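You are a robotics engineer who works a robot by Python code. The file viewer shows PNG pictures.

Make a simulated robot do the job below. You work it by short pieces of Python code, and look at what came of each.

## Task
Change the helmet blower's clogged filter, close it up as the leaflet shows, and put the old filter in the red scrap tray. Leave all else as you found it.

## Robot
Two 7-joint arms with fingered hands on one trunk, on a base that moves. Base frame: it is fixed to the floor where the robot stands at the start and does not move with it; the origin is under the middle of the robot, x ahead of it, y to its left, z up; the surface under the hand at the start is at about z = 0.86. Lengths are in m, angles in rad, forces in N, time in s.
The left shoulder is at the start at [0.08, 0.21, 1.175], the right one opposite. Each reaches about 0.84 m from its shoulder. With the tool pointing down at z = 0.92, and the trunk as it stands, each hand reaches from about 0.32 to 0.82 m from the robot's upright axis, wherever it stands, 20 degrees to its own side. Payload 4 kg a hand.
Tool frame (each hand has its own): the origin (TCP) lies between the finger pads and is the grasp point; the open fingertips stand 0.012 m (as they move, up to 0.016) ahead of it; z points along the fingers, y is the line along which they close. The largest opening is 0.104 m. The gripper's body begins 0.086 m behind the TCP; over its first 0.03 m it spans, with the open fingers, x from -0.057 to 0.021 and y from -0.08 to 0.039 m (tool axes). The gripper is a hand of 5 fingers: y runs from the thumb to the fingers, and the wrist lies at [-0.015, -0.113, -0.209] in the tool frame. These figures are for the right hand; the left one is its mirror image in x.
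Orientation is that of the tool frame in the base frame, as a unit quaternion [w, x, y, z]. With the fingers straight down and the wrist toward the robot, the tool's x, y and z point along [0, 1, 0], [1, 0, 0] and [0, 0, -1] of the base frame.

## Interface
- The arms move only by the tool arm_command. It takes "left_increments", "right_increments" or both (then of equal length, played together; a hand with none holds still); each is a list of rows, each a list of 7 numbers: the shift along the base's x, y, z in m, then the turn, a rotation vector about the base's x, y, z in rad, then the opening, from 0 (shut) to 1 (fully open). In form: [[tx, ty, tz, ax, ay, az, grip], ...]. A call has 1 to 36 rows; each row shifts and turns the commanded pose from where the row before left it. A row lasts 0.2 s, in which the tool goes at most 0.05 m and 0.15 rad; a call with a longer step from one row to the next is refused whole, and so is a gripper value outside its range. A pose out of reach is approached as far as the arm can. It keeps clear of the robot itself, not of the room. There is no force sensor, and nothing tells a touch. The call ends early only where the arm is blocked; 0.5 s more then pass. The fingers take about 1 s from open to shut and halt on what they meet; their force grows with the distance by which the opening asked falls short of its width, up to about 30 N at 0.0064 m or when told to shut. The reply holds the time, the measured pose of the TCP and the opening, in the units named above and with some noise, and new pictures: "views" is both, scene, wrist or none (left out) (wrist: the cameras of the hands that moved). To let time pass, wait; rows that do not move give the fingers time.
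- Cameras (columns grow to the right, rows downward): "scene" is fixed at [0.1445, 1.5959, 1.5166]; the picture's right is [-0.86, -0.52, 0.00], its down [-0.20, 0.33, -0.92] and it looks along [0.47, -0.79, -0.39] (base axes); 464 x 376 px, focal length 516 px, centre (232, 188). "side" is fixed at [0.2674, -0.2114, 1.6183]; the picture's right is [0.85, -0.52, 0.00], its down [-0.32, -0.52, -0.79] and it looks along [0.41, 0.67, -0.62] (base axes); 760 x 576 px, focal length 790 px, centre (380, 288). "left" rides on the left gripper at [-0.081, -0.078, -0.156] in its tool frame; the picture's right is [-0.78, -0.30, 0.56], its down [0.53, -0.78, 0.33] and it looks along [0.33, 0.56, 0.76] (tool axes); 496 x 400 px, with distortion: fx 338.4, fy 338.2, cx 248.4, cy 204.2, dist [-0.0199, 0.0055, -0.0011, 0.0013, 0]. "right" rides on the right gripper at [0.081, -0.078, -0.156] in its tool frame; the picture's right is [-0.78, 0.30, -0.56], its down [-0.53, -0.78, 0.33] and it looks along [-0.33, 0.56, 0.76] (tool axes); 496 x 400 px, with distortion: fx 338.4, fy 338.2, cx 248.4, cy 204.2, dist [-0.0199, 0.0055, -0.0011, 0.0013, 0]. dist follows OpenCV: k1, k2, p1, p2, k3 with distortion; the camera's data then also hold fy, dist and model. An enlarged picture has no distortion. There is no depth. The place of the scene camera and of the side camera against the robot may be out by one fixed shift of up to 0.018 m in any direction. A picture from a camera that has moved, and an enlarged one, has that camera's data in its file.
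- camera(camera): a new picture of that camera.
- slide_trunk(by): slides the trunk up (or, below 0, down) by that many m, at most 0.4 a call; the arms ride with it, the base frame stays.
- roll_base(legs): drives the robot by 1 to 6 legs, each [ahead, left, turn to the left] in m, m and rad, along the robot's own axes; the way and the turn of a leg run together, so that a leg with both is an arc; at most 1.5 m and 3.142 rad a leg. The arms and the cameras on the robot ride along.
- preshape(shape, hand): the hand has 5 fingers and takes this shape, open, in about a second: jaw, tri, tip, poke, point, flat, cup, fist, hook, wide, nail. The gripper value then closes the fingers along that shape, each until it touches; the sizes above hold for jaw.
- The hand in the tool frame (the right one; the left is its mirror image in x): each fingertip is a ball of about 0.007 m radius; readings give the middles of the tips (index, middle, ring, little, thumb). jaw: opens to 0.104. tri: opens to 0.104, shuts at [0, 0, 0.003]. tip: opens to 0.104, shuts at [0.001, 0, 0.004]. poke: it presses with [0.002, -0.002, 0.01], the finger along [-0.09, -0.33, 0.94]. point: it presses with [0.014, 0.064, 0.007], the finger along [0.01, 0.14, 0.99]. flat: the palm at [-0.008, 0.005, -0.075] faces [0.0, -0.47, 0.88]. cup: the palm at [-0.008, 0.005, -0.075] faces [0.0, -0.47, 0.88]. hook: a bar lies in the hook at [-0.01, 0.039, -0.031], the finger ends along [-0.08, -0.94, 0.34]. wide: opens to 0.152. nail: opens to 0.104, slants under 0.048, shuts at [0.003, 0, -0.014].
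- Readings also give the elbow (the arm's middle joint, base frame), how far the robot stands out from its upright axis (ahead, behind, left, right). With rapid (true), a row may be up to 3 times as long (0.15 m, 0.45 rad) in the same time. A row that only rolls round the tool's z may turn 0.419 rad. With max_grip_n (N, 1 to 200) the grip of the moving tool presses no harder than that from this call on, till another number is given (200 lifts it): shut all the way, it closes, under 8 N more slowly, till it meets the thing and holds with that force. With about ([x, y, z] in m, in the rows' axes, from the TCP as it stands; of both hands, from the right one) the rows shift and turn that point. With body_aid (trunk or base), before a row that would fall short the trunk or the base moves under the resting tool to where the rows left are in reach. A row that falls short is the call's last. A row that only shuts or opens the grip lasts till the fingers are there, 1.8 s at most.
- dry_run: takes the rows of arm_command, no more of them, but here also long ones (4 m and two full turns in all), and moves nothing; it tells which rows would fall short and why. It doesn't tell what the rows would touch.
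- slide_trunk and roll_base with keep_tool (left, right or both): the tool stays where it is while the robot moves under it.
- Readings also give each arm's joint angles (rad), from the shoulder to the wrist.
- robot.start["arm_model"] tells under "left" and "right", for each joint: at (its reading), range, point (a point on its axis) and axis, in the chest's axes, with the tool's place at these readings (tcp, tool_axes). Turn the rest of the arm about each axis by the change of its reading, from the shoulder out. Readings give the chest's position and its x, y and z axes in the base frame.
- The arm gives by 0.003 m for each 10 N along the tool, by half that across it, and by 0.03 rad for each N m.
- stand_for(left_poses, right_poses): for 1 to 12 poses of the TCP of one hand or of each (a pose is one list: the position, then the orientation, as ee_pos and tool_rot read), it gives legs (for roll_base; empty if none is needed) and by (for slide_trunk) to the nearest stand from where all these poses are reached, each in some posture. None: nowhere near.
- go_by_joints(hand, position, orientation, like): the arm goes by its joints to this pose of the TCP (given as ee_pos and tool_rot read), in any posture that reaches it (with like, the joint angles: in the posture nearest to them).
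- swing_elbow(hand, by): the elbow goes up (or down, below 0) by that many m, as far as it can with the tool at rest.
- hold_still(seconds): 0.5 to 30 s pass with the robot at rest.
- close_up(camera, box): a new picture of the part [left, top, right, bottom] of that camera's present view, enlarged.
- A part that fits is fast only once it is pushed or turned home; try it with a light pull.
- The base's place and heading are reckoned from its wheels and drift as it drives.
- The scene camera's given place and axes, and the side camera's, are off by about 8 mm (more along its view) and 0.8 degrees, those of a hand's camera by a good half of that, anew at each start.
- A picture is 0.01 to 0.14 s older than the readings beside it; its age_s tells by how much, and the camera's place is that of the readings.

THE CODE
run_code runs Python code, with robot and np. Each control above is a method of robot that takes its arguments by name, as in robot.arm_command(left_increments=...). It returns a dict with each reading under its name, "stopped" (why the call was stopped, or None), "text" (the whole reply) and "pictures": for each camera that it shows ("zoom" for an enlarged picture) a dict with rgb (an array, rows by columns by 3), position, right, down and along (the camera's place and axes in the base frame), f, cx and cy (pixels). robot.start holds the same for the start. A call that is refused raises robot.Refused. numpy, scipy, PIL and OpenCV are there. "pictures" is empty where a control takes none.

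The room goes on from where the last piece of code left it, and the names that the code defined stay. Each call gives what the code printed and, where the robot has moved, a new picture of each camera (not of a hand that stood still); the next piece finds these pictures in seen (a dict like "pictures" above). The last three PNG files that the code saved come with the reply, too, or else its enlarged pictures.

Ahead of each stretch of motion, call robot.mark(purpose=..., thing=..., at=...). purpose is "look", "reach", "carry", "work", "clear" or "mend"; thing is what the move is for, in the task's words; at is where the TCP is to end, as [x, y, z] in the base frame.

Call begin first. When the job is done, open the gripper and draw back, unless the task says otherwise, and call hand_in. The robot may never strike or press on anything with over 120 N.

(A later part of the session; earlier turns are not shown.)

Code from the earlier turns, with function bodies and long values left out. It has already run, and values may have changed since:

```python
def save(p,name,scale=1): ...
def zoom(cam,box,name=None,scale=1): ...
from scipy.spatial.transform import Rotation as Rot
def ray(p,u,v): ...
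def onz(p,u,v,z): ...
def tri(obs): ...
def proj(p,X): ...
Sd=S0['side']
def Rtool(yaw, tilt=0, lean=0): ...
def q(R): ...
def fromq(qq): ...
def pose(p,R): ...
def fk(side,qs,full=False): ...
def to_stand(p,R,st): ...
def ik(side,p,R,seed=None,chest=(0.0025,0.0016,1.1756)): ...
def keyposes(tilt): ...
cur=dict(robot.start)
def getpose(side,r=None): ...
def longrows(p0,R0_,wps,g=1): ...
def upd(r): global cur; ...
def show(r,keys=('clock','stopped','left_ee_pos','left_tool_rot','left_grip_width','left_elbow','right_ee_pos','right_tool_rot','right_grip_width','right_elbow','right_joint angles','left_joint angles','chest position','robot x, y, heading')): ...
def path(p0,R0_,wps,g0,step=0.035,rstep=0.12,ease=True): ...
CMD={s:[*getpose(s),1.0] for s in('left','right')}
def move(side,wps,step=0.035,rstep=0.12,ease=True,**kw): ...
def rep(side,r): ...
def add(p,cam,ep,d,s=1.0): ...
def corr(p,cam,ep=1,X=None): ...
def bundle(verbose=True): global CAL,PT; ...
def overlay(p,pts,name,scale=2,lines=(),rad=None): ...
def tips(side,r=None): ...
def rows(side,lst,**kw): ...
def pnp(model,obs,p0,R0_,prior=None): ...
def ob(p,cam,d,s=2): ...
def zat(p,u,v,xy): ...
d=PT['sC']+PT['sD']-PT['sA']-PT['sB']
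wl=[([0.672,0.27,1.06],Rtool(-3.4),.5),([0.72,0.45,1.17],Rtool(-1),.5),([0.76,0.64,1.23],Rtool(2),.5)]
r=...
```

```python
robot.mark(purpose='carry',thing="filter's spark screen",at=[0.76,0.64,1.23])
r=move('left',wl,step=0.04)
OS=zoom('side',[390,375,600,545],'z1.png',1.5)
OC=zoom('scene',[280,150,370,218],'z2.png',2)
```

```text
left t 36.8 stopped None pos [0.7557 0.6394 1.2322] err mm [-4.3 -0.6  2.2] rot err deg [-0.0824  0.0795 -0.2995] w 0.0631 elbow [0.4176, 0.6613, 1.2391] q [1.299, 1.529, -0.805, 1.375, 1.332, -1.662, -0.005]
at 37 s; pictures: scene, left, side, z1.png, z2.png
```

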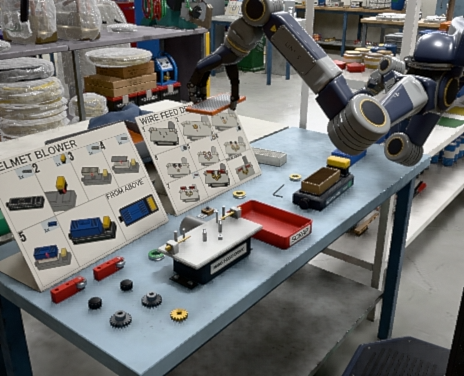

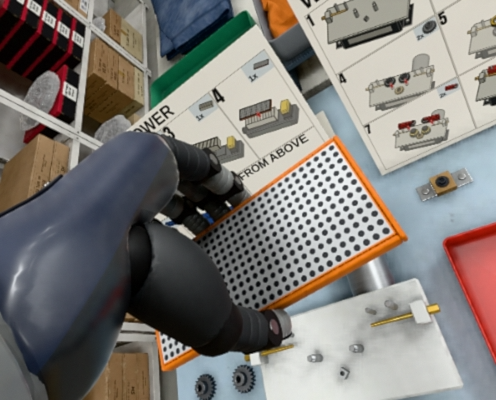

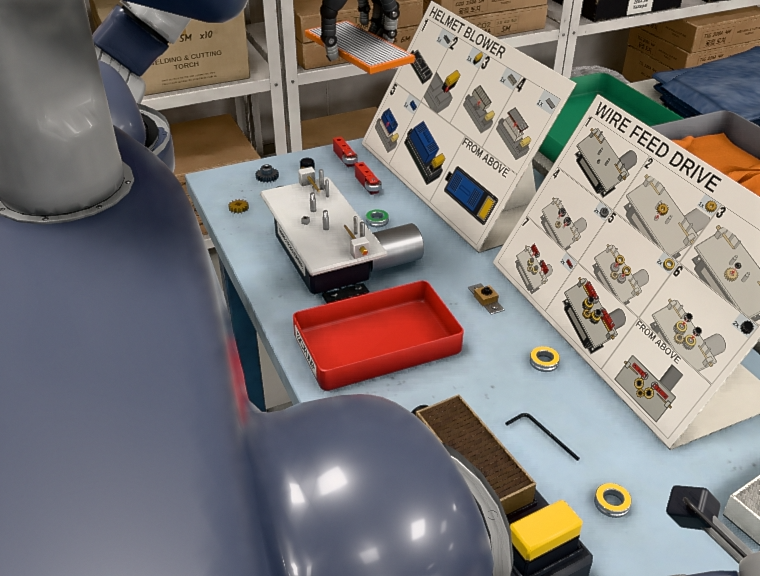

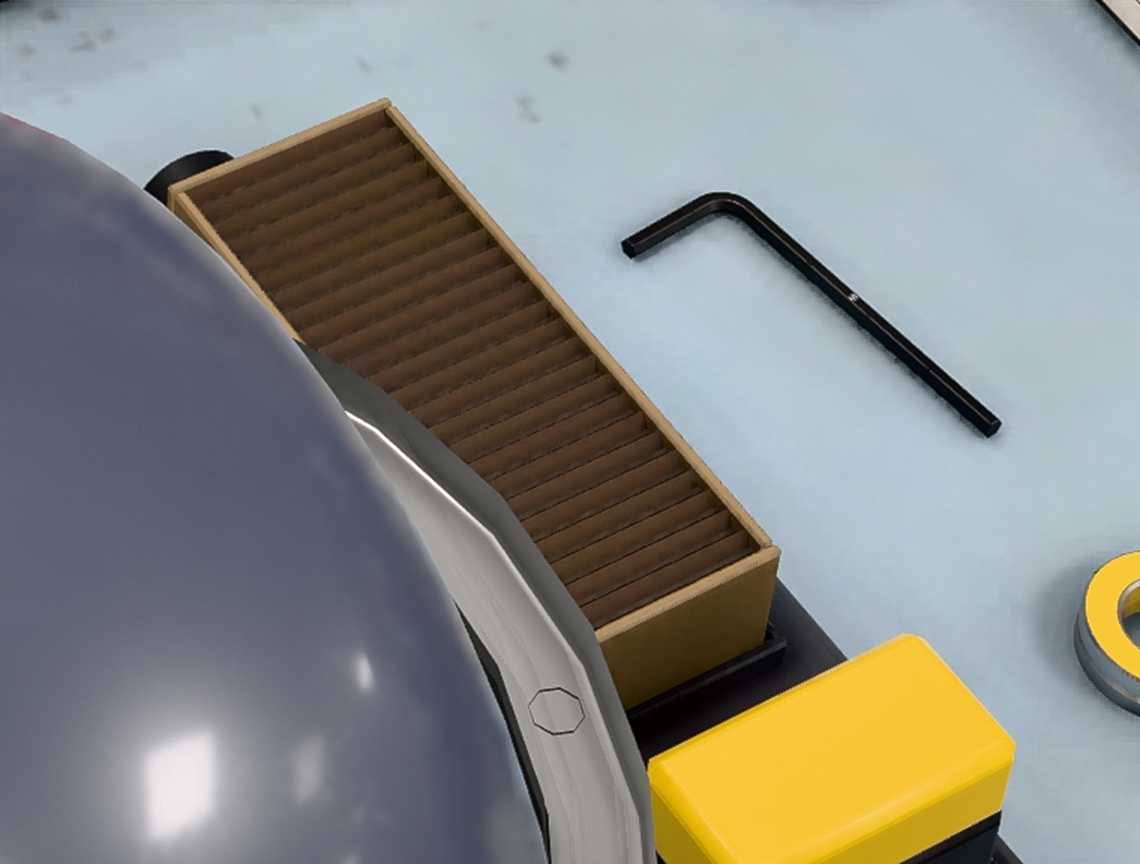

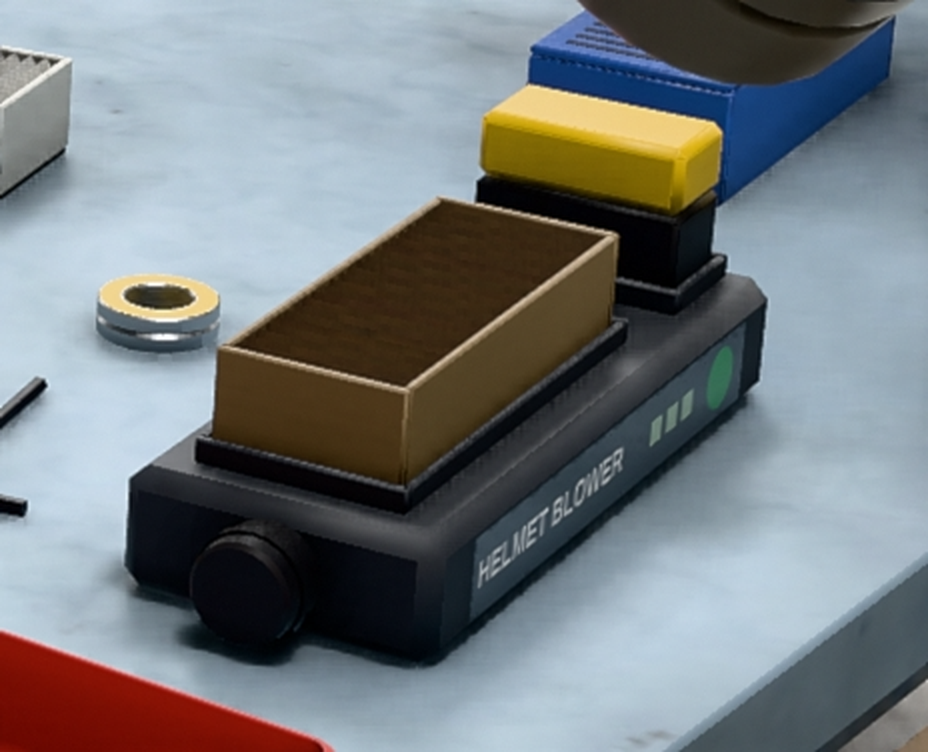

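```python
add(OS,'side',1,dict(oC=(387,97),oD=(168,187),oB=(780,549),dot=(853,296)),1.5)
add(OC,'scene',1,dict(oB=(439,197),oA=(619,235),oD=(407,391),oC=(218,346),ring1=(159,295)),2)
os_=corr(OS,'side');oc=corr(OC,'scene')
O={k:tri([(os_,a[0]/1.5,a[1]/1.5),(oc,b[0]/2,b[1]/2)])[0] for k,a,b in [('oC',(387,97),(218,346)),('oD',(168,187),(407,391)),('oB',(780,549),(439,197))]}
print(O,(O['oB']+O['oD'])/2,np.linalg.norm(O['oC']-O['oD']),np.linalg.norm(O['oC']-O['oB']))
robot.mark(purpose='reach',thing="clogged filter",at=[0.654,0.223,0.9235])
TILT=-15
r=move('right',[([0.675,0.04,1.03],Rtool(-2.8,-7),0.95),([0.657,0.19,1.02],Rtool(-3.3,-14),0.9),([0.6555,0.225,0.985],Rtool(-3.3,TILT),0.88)],step=0.04)
E1=zoom('right',[0,60,440,400],'z1.png',2)
```

```text
{'oC': array([0.6882, 0.2932, 0.9353]), 'oD': array([0.6289, 0.2963, 0.9353]), 'oB': array([0.6808, 0.145 , 0.9352])} [0.6549 0.2206 0.9352] 0.05936115503831514 0.14836604005482107
right t 40.4 stopped None pos [0.6533 0.222  0.9872] err mm [-2.2 -3.   2.2] rot err deg [ 0.1266 -0.0039  0.1944] w 0.0959 elbow [0.3796, 0.1013, 1.0036] q [-1.356, 0.593, 0.435, 1.656, -0.953, -1.831, 0.494]
at 40 s; pictures: scene, right, side, z1.png
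```

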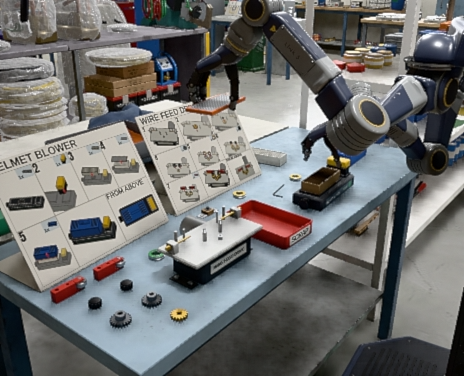

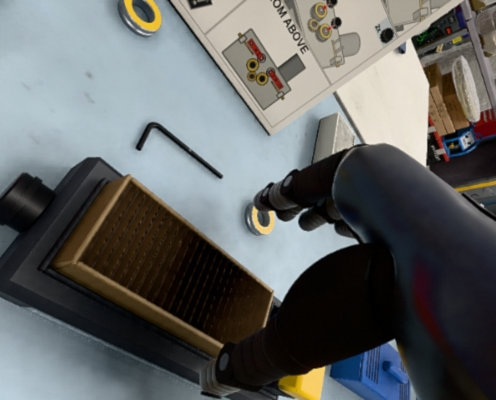

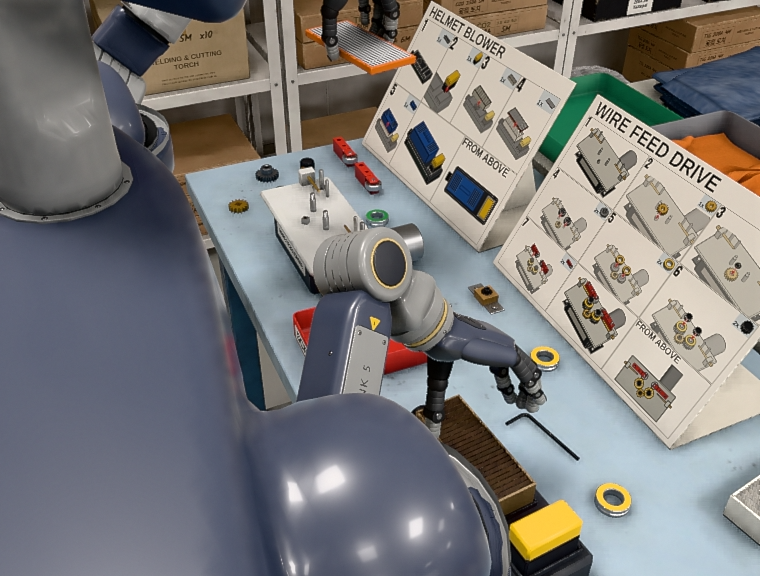

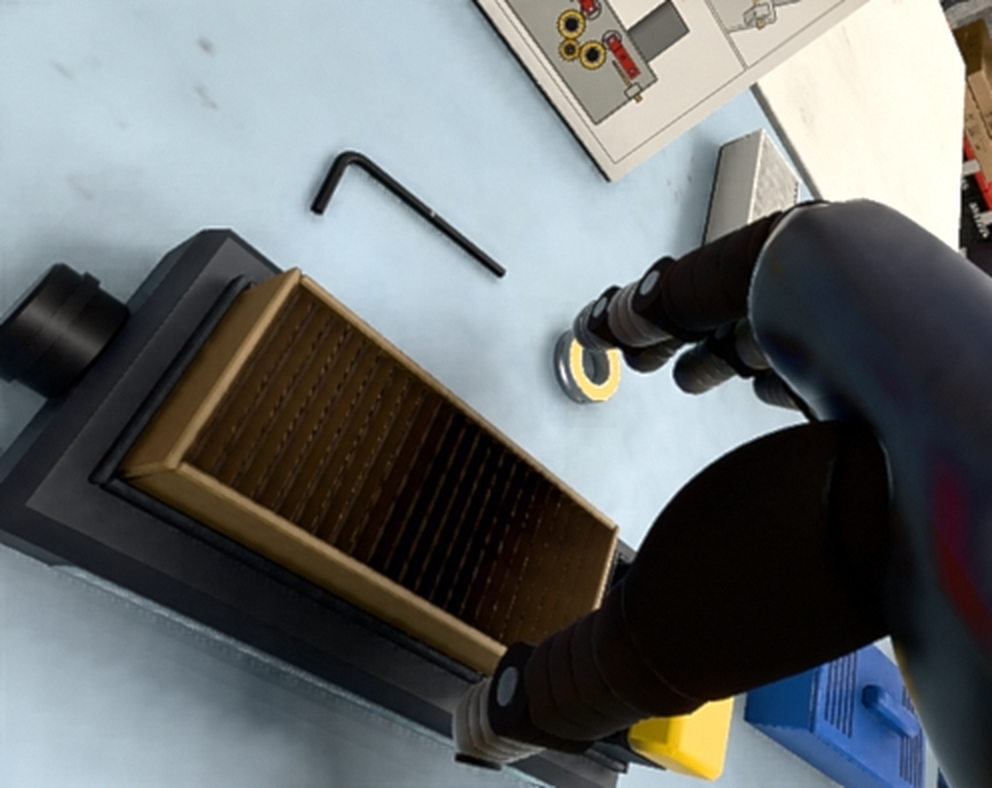

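```python
add(E1,'right',1,dict(oC=(297,268),oD=(166,470),oB=(618,526),dot=(433,214),leaf=(611,182),fFL=(762,129)),2)
bundle(False)
for k in('oA','oB','oC','oD','speck'):print(k,PT[k])
ocen=(PT['oB']+PT['oD'])/2;d=PT['oC']-PT['oB'];oyaw=np.degrees(np.arctan2(-d[0],d[1]));print(ocen,oyaw,CAL[:6])
print(cur['right_fingertips'])
tgt=np.array([ocen[0],ocen[1]+0.003,0.9238])
err=getpose('right')[0]-CMD['right'][0]
r=move('right',[(tgt-err+[0.0005,0.0005,0],Rtool(-3.1,TILT),0.82)],step=0.025)
E2=zoom('right',[0,60,440,400],'z1.png',2)
print(tgt,tips('right'))
```

```text
Traceback (most recent call last):
  File "code33", line 4, in <module>
    for k in('oA','oB','oC','oD','speck'):print(k,PT[k])
                                                  ~~^^^
KeyError: 'oA'
at 40 s; pictures: none, as the robot has not moved
```

```python
for k in('oB','oC','oD','speck'):print(k,PT[k])
ocen=(PT['oB']+PT['oD'])/2;d=PT['oC']-PT['oB'];oyaw=np.degrees(np.arctan2(-d[0],d[1]));print(ocen,oyaw,CAL[:6])
print(cur['right_fingertips'])
assert np.linalg.norm(ocen-[0.6549,0.2206,0.9352])<0.003
tgt=np.array([ocen[0],ocen[1]+0.003,0.9238])
err=getpose('right')[0]-CMD['right'][0]
r=move('right',[(tgt-err+[0.0005,0.0005,0],Rtool(-3.1,TILT),0.82)],step=0.025)
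E2=zoom('right',[0,60,440,400],'z1.png',2)
print(tgt,tips('right'))
```

```text
oB [0.6809 0.145  0.9361]
oC [0.6875 0.2923 0.9368]
oD [0.6278 0.2948 0.9371]
speck [0.9699 0.0691 0.861 ]
[0.6543 0.2199 0.9366] -2.5856538288158872 [-0.002  -0.0015  0.0025  0.005  -0.0027  0.0029]
[[0.0065, 0.0505, 0.0049], [-0.012, 0.0529, 0.0041], [-0.0275, 0.0538, -0.0002], [-0.0423, 0.0534, -0.0176], [-0.0001, -0.0542, 0.003]]
right t 41.9 stopped None pos [0.6549 0.2254 0.9221] err mm [-2.1409 -0.9743  0.5   ] rot err deg [ 0.0485  0.0788 -0.0159] w 0.0872 elbow [0.3698, 0.0683, 0.9888] q [-1.37, 0.473, 0.454, 1.571, -0.876, -1.705, 0.651]
[0.6543 0.2229 0.9238] [[0.7024 0.227  0.9145]
 [0.7023 0.2114 0.9198]
 [0.7037 0.197  0.929 ]
 [0.7029 0.1864 0.9472]
 [0.611  0.227  0.9185]]
at 42 s; pictures: scene, right, side, z1.png
```

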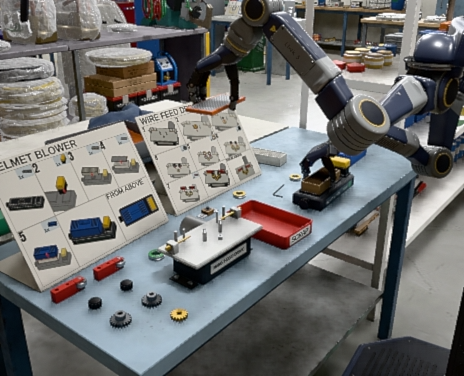

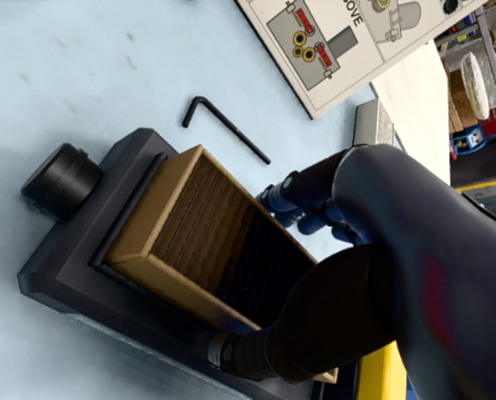

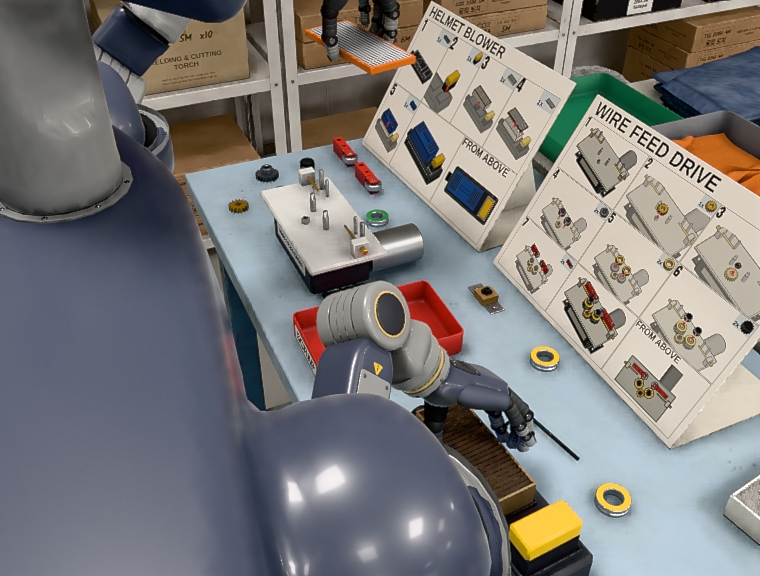

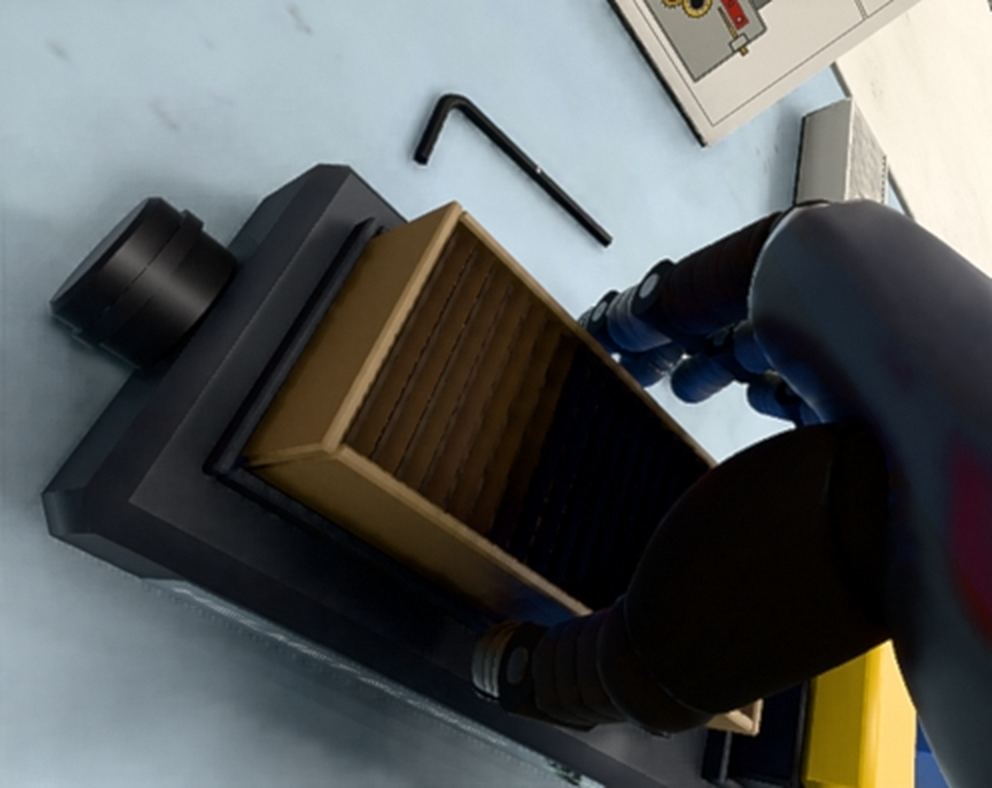

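```python
r=rows('right',[(-0.0003,-0.0012,0.0022,0.74),(0,0,0,0.42)],max_grip_n=22)
print(tips('right'),r['right_fingertips'])
OLD_GRIP=dict(meas=getpose('right'),cmd=list(CMD['right']))
E3=zoom('right',[0,60,440,400],'z1.png',2)
robot.mark(purpose='work',thing="clogged filter",at=[0.654,0.224,0.937])
r=rows('right',[(0,0,0.002,.42),(0,0,0.003,.42),(0,0,0.004,.42),(0,0,0.004,.42)])
E4=zoom('right',[0,60,440,400],'z2.png',2)
H2_=zoom('scene',[280,150,370,218],'z3.png',2)
```

```text
right t 43.2 stopped None pos [0.6543 0.224  0.9248] err mm [-2.4409 -1.1743  1.    ] rot err deg [ 0.0485  0.0788 -0.0159] w 0.0552 elbow [0.3698, 0.0683, 0.9888] q [-1.37, 0.473, 0.452, 1.58, -0.876, -1.712, 0.642]
[[0.69   0.2273 0.9195]
 [0.6885 0.2101 0.9239]
 [0.6879 0.196  0.9322]
 [0.6868 0.1843 0.9474]
 [0.6182 0.2251 0.9218]] [[0.0064, 0.0355, 0.0037], [-0.0114, 0.0349, 0.0039], [-0.0272, 0.0351, -0.0004], [-0.0424, 0.0346, -0.0121], [0.0, -0.0361, 0.0032]]
right t 44.5 stopped None pos [0.6556 0.2231 0.9387] err mm [-1.1409 -2.0743  1.9   ] rot err deg [ 0.2091  0.0745 -0.0164] w 0.0498 elbow [0.3678, 0.0755, 0.9914] q [-1.386, 0.499, 0.476, 1.6, -0.901, -1.73, 0.607]
at 44 s; pictures: scene, right, side, z1.png, z2.png, z3.png
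```

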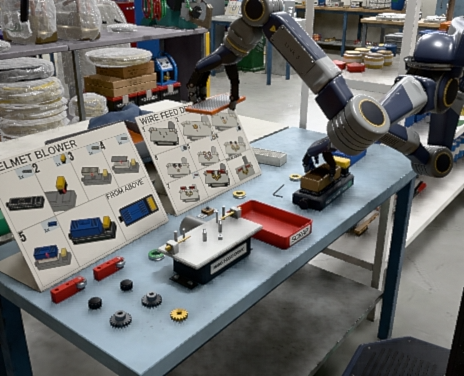

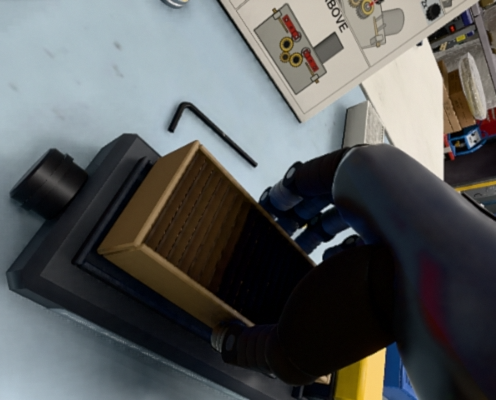

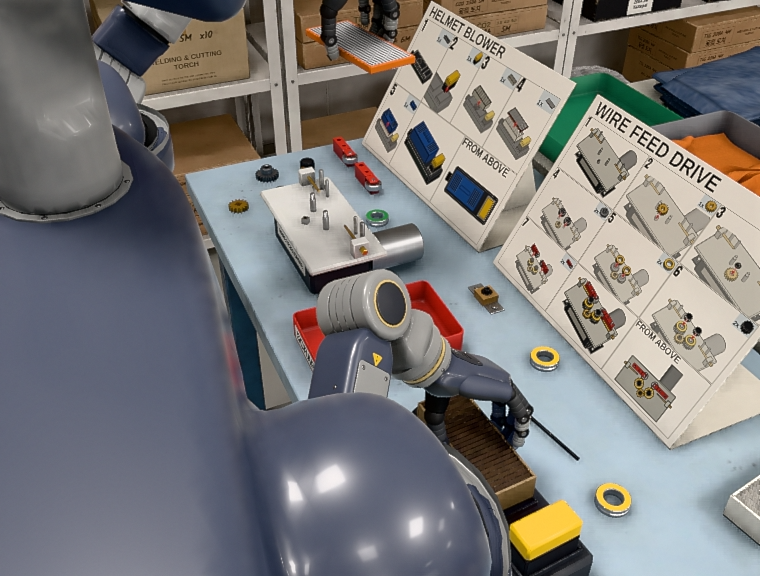

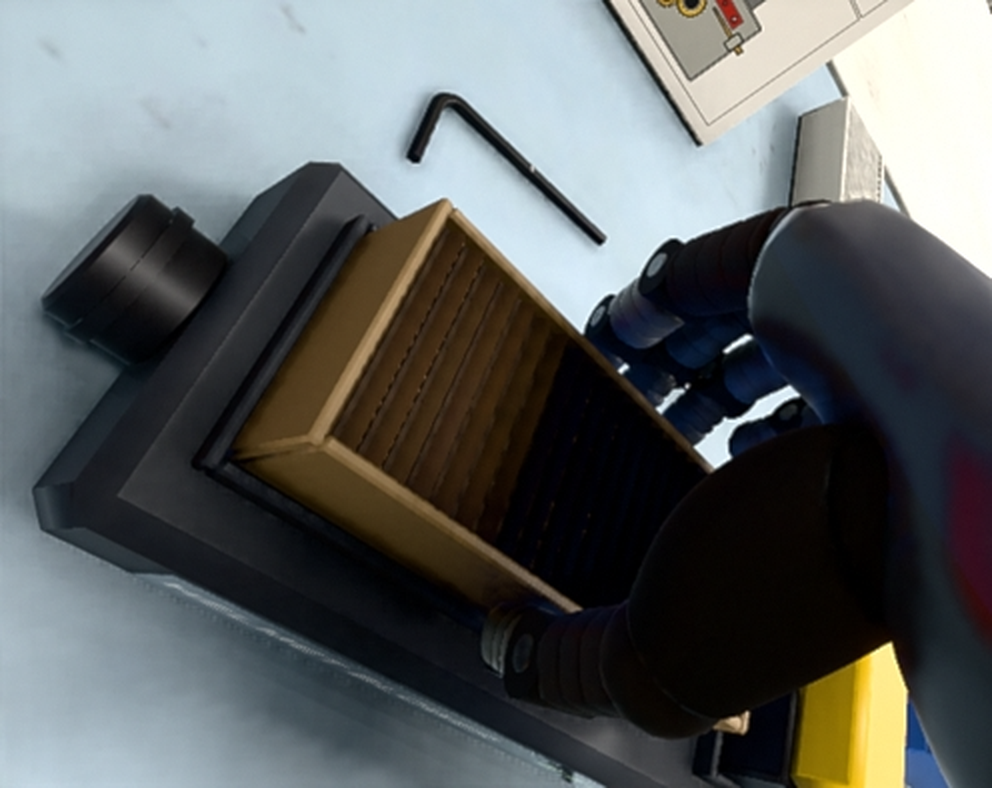

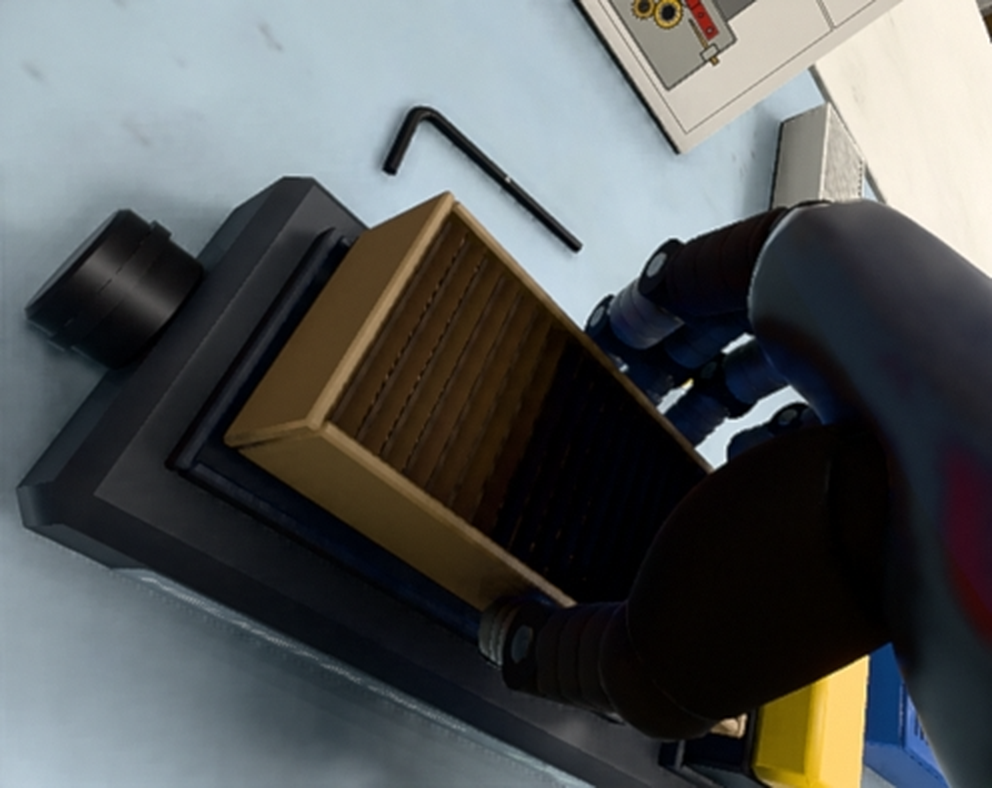

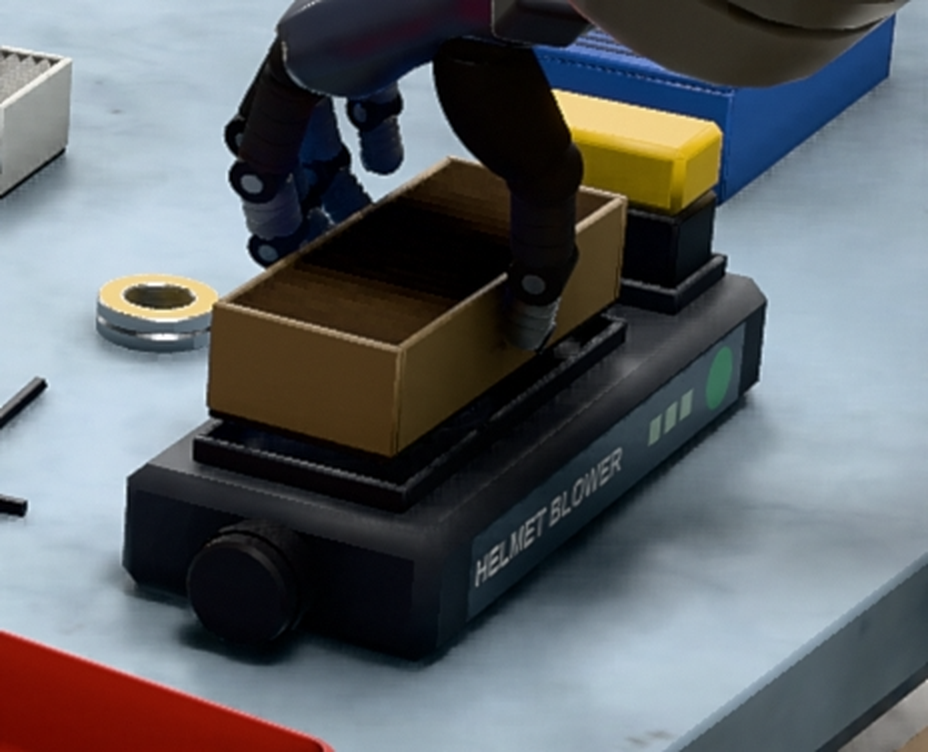

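```python
TS=zoom('side',[280,265,480,400],'z1.png',1.5)
TC=zoom('scene',[230,185,325,260],'z2.png',2)
print(cur['right_fingertips'])
FIL={k:np.array(v) for k,v in dict(A=[-.0295,-.074,0],B=[.0295,-.074,0],C=[.0295,.074,0],D=[-.0295,.074,0],Db=[-.0295,.074,-.0335],Cb=[.0295,.074,-.0335]).items()}
pf,Rf,e=pnp(FIL,ob(E4,'right',dict(C=(447,190),D=(311,428),Db=(224,440),A=(742,737)))+ob(H2_,'scene',dict(B=(449,157),A=(627,197),D=(399,346),C=(211,303))),ocen+[0,0,.014],Rot.from_euler('z',-3,degrees=True))
print(pf,Rf.as_euler('xyz',degrees=True),e,pf-getpose('right')[0])
```

```text
[[0.006, 0.0343, 0.0029], [-0.0114, 0.0335, 0.0039], [-0.0289, 0.0343, 0.0002], [-0.0419, 0.0308, -0.0111], [0.001, -0.0347, 0.0033]]
[0.6547 0.2218 0.9497] [ 0.0601  0.0023 -4.5474] 2.229340568188803 [-0.0009 -0.0013  0.011 ]
at 44 s; pictures: z1.png, z2.png
```

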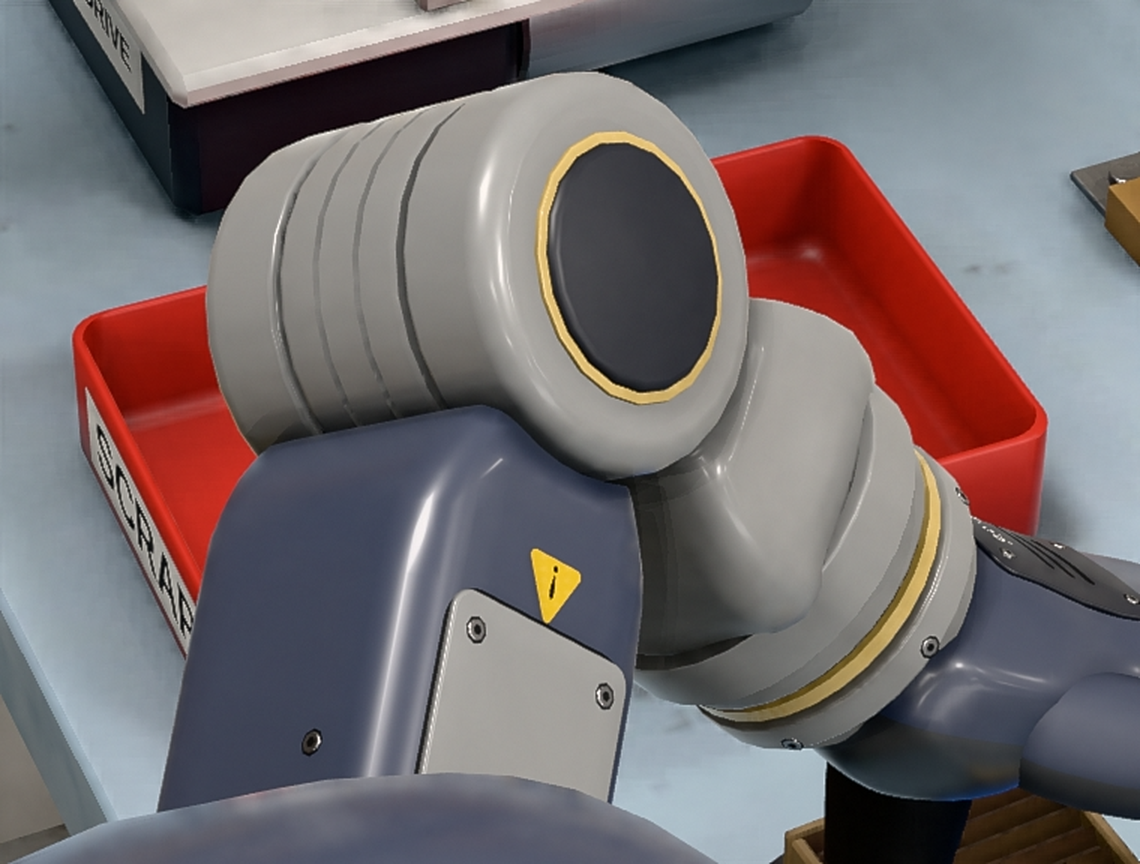

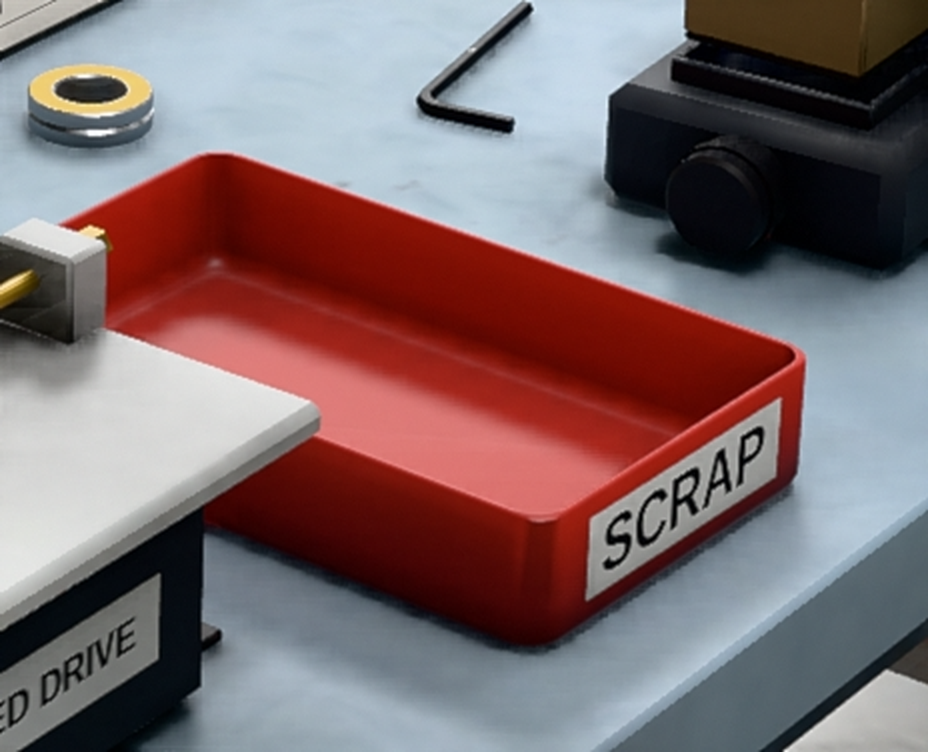

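```python
ts=corr(TS,'side');tc=corr(TC,'scene');sd=corr(Sd,'side')
a,e=tri([(ts,1045/1.5,425/1.5),(tc,213/2,153/2)]);print(a,e)
b,e=tri([(ts,77/1.5,325/1.5),(tc,541/2,521/2)]);print(b,e)
zt=(a[2]+b[2])/2
c=onz(ts,830/1.5,138/1.5,zt);d=onz(tc,803/2,353/2,zt);print(c,d,onz(sd,320,372,zt))
tcen=(a+b+c+d)/4;dd=(a-d)+(c-b);tyaw=np.degrees(np.arctan2(dd[1],dd[0]));print(tcen,tyaw,np.linalg.norm(a-c),np.linalg.norm(a-d))
print('floor',zat(tc,216/2,263/2,a),zat(tc,535/2,646/2,b))
yt=90+tyaw+1.4
wr=[([0.657,0.228,0.975],Rtool(-3.1,TILT),.42),([0.672,0.33,0.995],Rtool(35,TILT),.42),([tcen[0]-0.003,0.455,0.985],Rtool(75,TILT),.42),([tcen[0],tcen[1],0.95],Rtool(yt,TILT),.42),([tcen[0],tcen[1],0.93],Rtool(yt,TILT),.42)]
dr=path(*CMD['right'][:2],wr,.42,0.035,0.12);print(len(dr),robot.dry_run(right_increments=dr)['text'])
```

```text
[0.7861 0.4133 0.8999] [0.0003, 0.0003]
[0.6047 0.5673 0.8996] [0.0002, 0.0002]
[0.806  0.5338 0.8998] [0.5852 0.4446 0.8998] [0.5813 0.4451 0.8998]
[0.6955 0.4897 0.8998] -9.164216660831471 0.12213304205208249 0.20335131569887688
floor [0.7846 0.4124 0.8638] [0.6045 0.5672 0.8632]
17 every row is in reach
right fingertips at the last pose, as now bent (base frame): [[0.694, 0.522, 0.926], [0.71, 0.52, 0.931], [0.725, 0.518, 0.939], [0.735, 0.514, 0.954], [0.689, 0.453, 0.928]]
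at 44 s; pictures: scene, side
```

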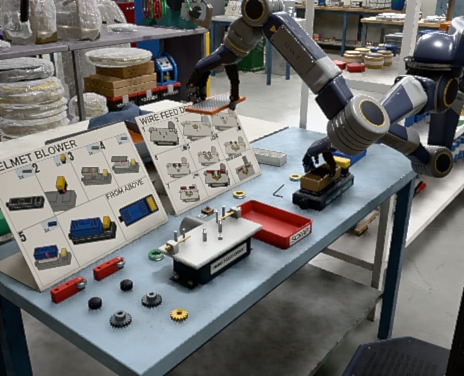

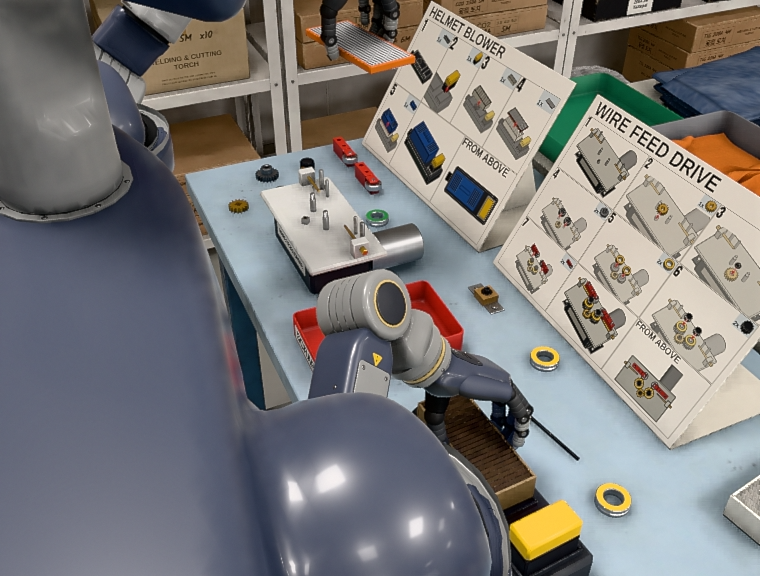

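```python
robot.mark(purpose='carry',thing="old filter to the red scrap tray",at=[0.695,0.488,0.889])
wr[-2]=([tcen[0],tcen[1]-0.002,0.945],Rtool(yt,TILT),.42)
wr[-1]=([tcen[0],tcen[1]-0.002,0.897],Rtool(yt,TILT),.42)
r=move('right',wr,step=0.035)
E5=zoom('right',[0,30,440,400],'z1.png',2)
TC2=zoom('scene',[230,175,325,255],'z2.png',2)
print(r['right_fingertips'],r['left_ee_pos'],r['chest position'])
```

```text
right t 48.6 stopped None pos [0.6945 0.4861 0.898 ] err mm [-0.9756 -1.6287  1.    ] rot err deg [-0.1244  0.1456 -0.0058] w 0.0492 elbow [0.4448, 0.1537, 1.0606] q [-1.121, 0.894, 0.351, 0.792, -0.093, -0.984, -0.7]
[[0.006, 0.0343, 0.0029], [-0.0114, 0.0335, 0.0039], [-0.0278, 0.0349, 0.0008], [-0.0419, 0.0308, -0.0111], [-0.0007, -0.0345, 0.0032]] [0.7565, 0.6389, 1.2321] [0.2754, 0.1621, 1.2647]
at 49 s; pictures: scene, right, side, z1.png, z2.png
```

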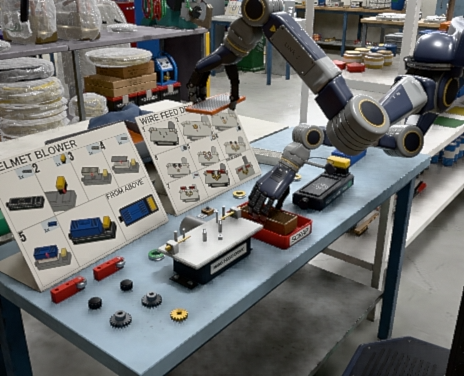

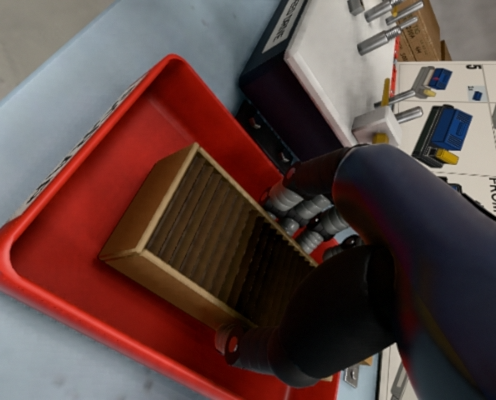

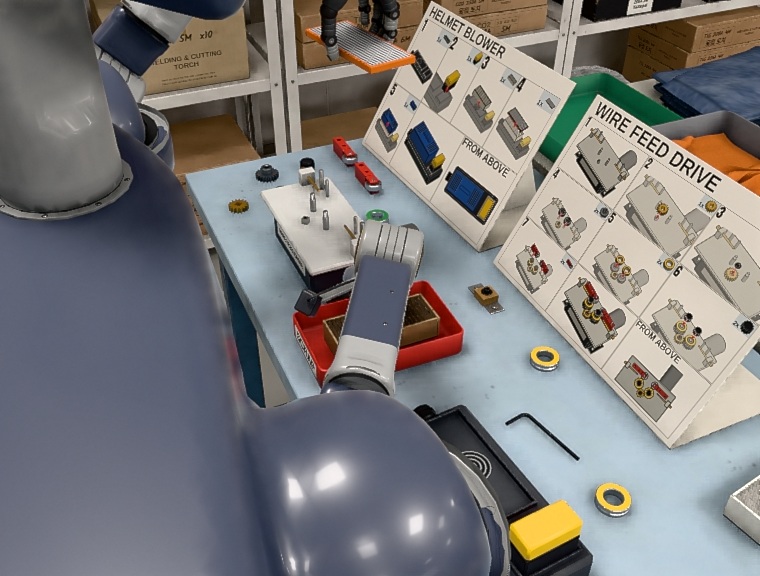

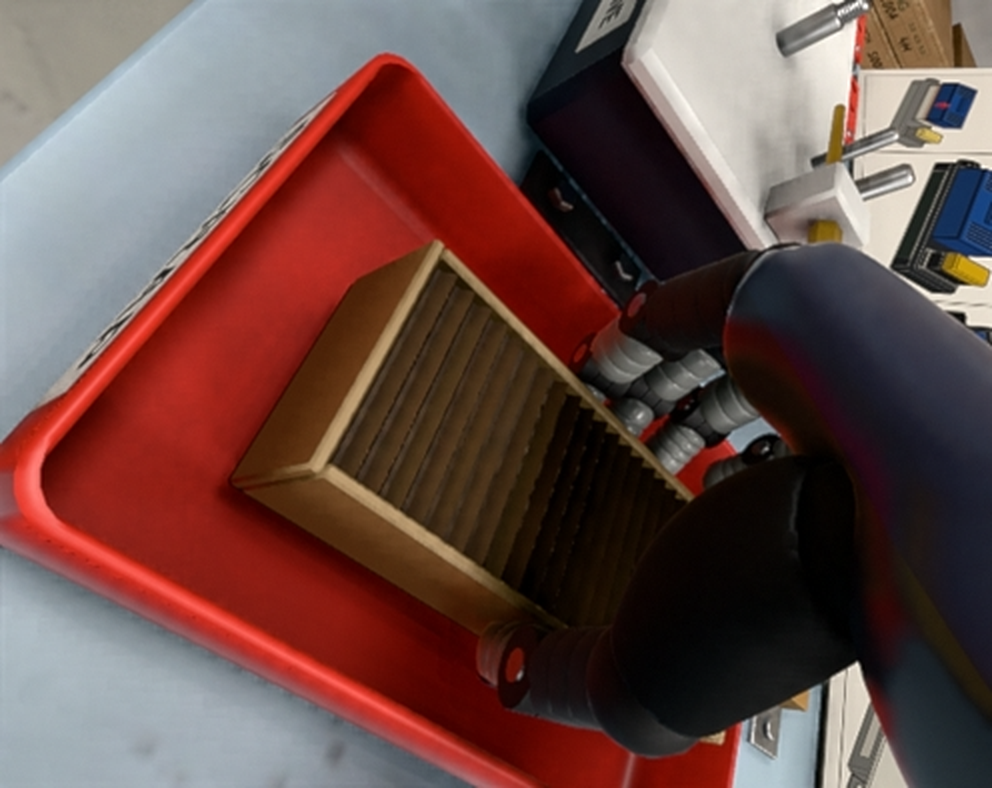

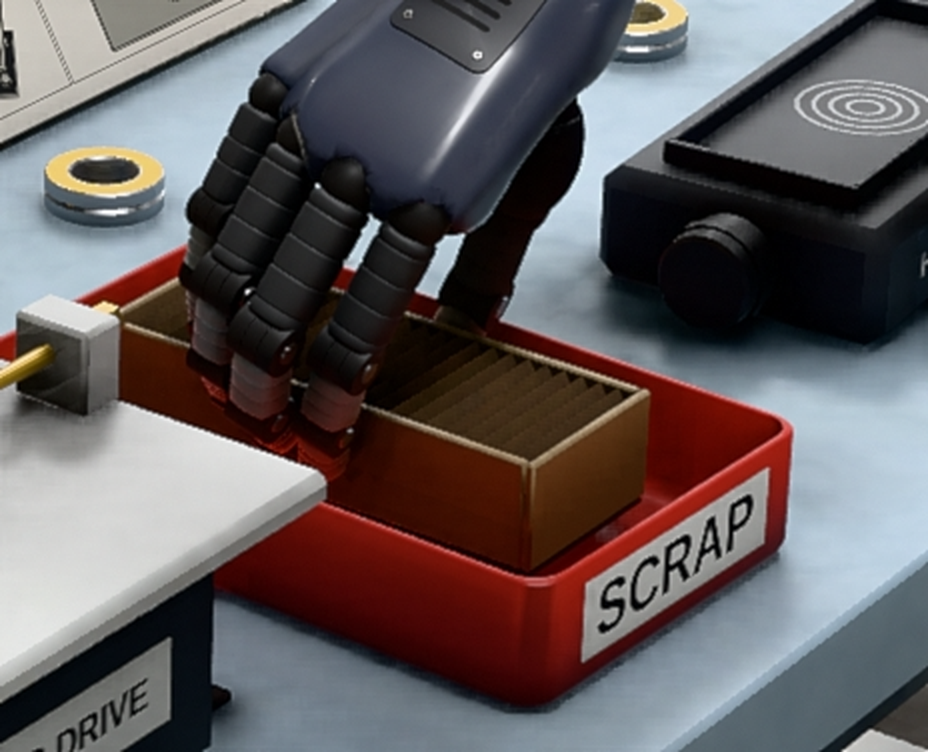

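```python
r=rows('right',[(0,0,-0.005,.42),(0,0,-0.003,.42),(0,0,-0.0015,.42)])
robot.mark(purpose='clear',thing="old filter",at=[0.695,0.485,0.96])
r=rows('right',[(0,0,0,0.68)])
print(r['right_fingertips'])
E6=zoom('right',[0,30,440,400],'z1.png',2)
wn=[([0.695,0.486,0.955],Rtool(yt,TILT),.68),([0.72,0.42,1.0],Rtool(84,TILT),.75),([0.80,0.10,1.02],Rtool(90,TILT),.88),([0.87,0.02,1.0],Rtool(92,TILT),.88),([0.945,0.014,0.955],Rtool(92,TILT),.88)]
dr=path(*CMD['right'][:2],wn,.68,0.04,0.12);print(len(dr),robot.dry_run(right_increments=dr)['text'])
```

```text
right t 49.4 stopped None pos [0.695  0.4872 0.8894] err mm [-0.4756 -0.5287  1.9   ] rot err deg [-0.1306  0.2747  0.1142] w 0.0491 elbow [0.4419, 0.1486, 1.0621] q [-1.117, 0.888, 0.351, 0.77, -0.089, -0.956, -0.7]
right t 50.7 stopped None pos [0.6946 0.4856 0.8874] err mm [-0.8756 -2.1287 -0.1   ] rot err deg [-0.0173  0.2671  0.1291] w 0.0727 elbow [0.4419, 0.1486, 1.0621] q [-1.117, 0.888, 0.349, 0.766, -0.089, -0.955, -0.7]
[[0.0057, 0.0431, 0.004], [-0.0113, 0.0434, 0.0051], [-0.027, 0.0431, 0.0], [-0.042, 0.0454, -0.0141], [0.0001, -0.0435, 0.0033]]
19 every row is in reach
right fingertips at the last pose, as now bent (base frame): [[0.937, 0.055, 0.951], [0.954, 0.056, 0.955], [0.968, 0.056, 0.963], [0.979, 0.058, 0.98], [0.946, -0.032, 0.953]]
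at 51 s; pictures: scene, right, side, z1.png
```

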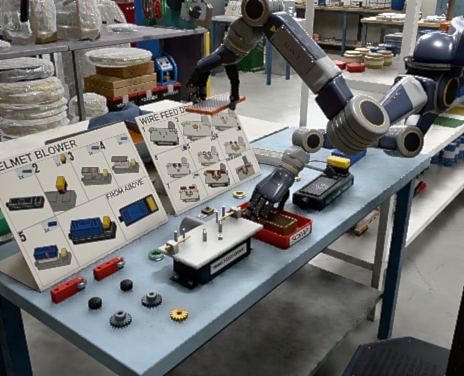

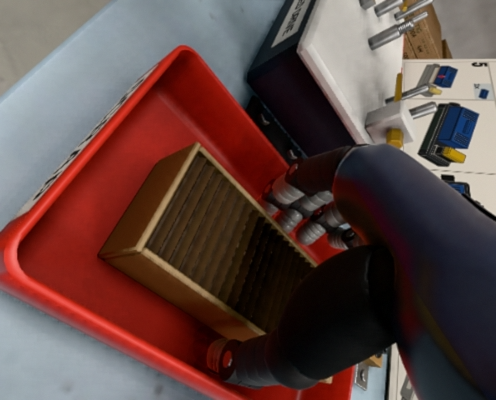

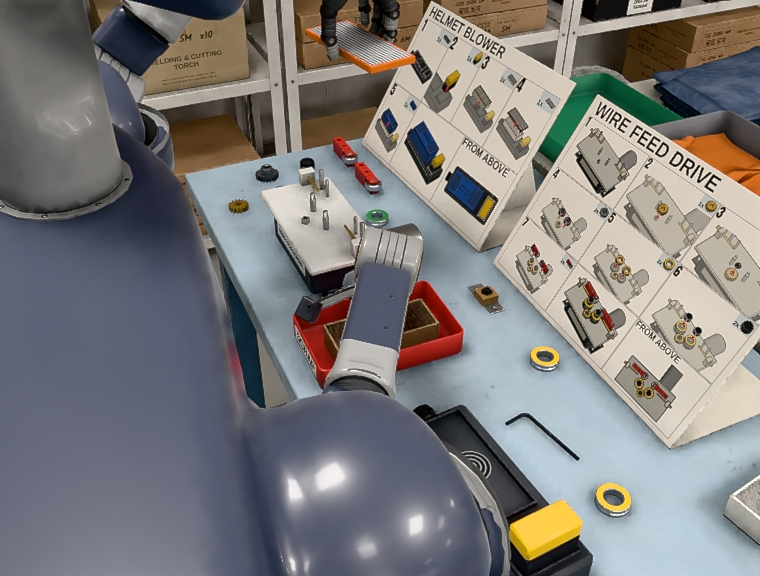

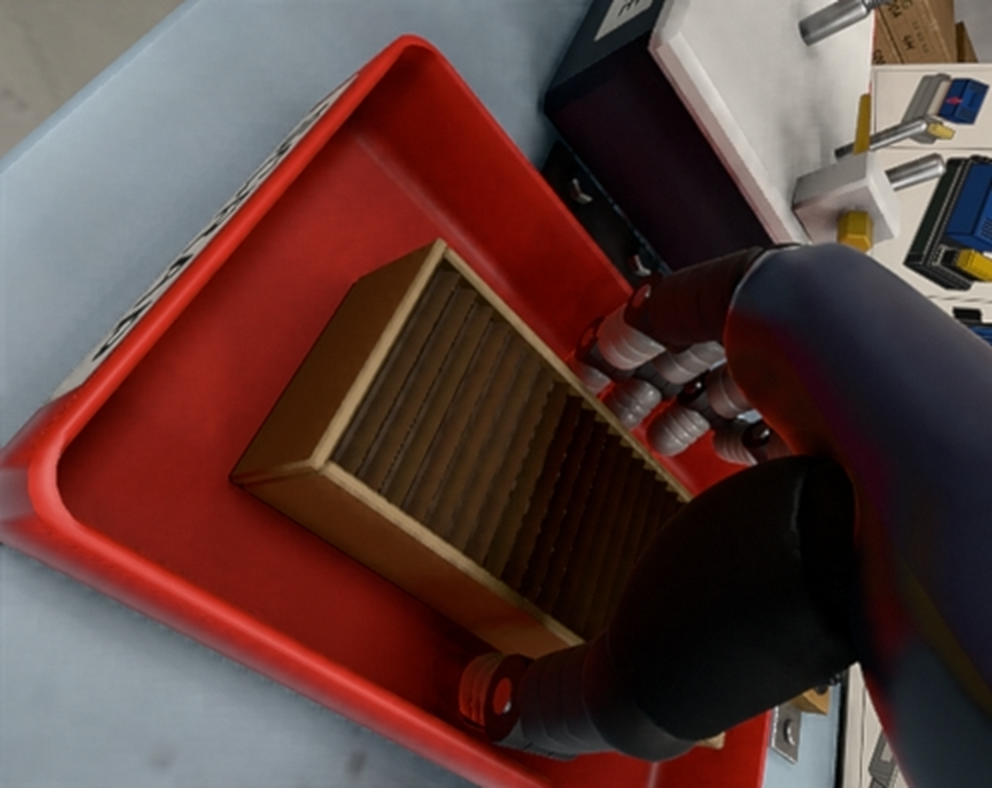

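```python
robot.mark(purpose='reach',thing="new filter",at=[0.95,0.014,0.884])
r=move('right',wn,step=0.04)
N1=zoom('right',[0,60,440,400],'z1.png',2)
RS=zoom('side',[390,375,600,545],'z2.png',1.5)
RC=zoom('scene',[280,150,370,218],'z3.png',2)
print(r['right_fingertips'],r['chest position'],r['left_ee_pos'])
```

```text
right t 55.0 stopped None pos [0.9446 0.0126 0.9561] err mm [-0.4 -1.4  1.1] rot err deg [ 0.0986  0.1686 -0.1363] w 0.0918 elbow [0.6164, -0.0291, 1.1247] q [-0.042, 1.138, 0.494, 0.569, 0.244, -1.58, -1.88]
[[0.0056, 0.0528, 0.0043], [-0.0117, 0.0536, 0.0051], [-0.028, 0.0527, -0.0002], [-0.0432, 0.0532, -0.0162], [-0.0004, -0.0542, 0.0032]] [0.277, 0.1606, 1.264] [0.7562, 0.6389, 1.2321]
at 55 s; pictures: scene, right, side, z1.png, z2.png, z3.png
```

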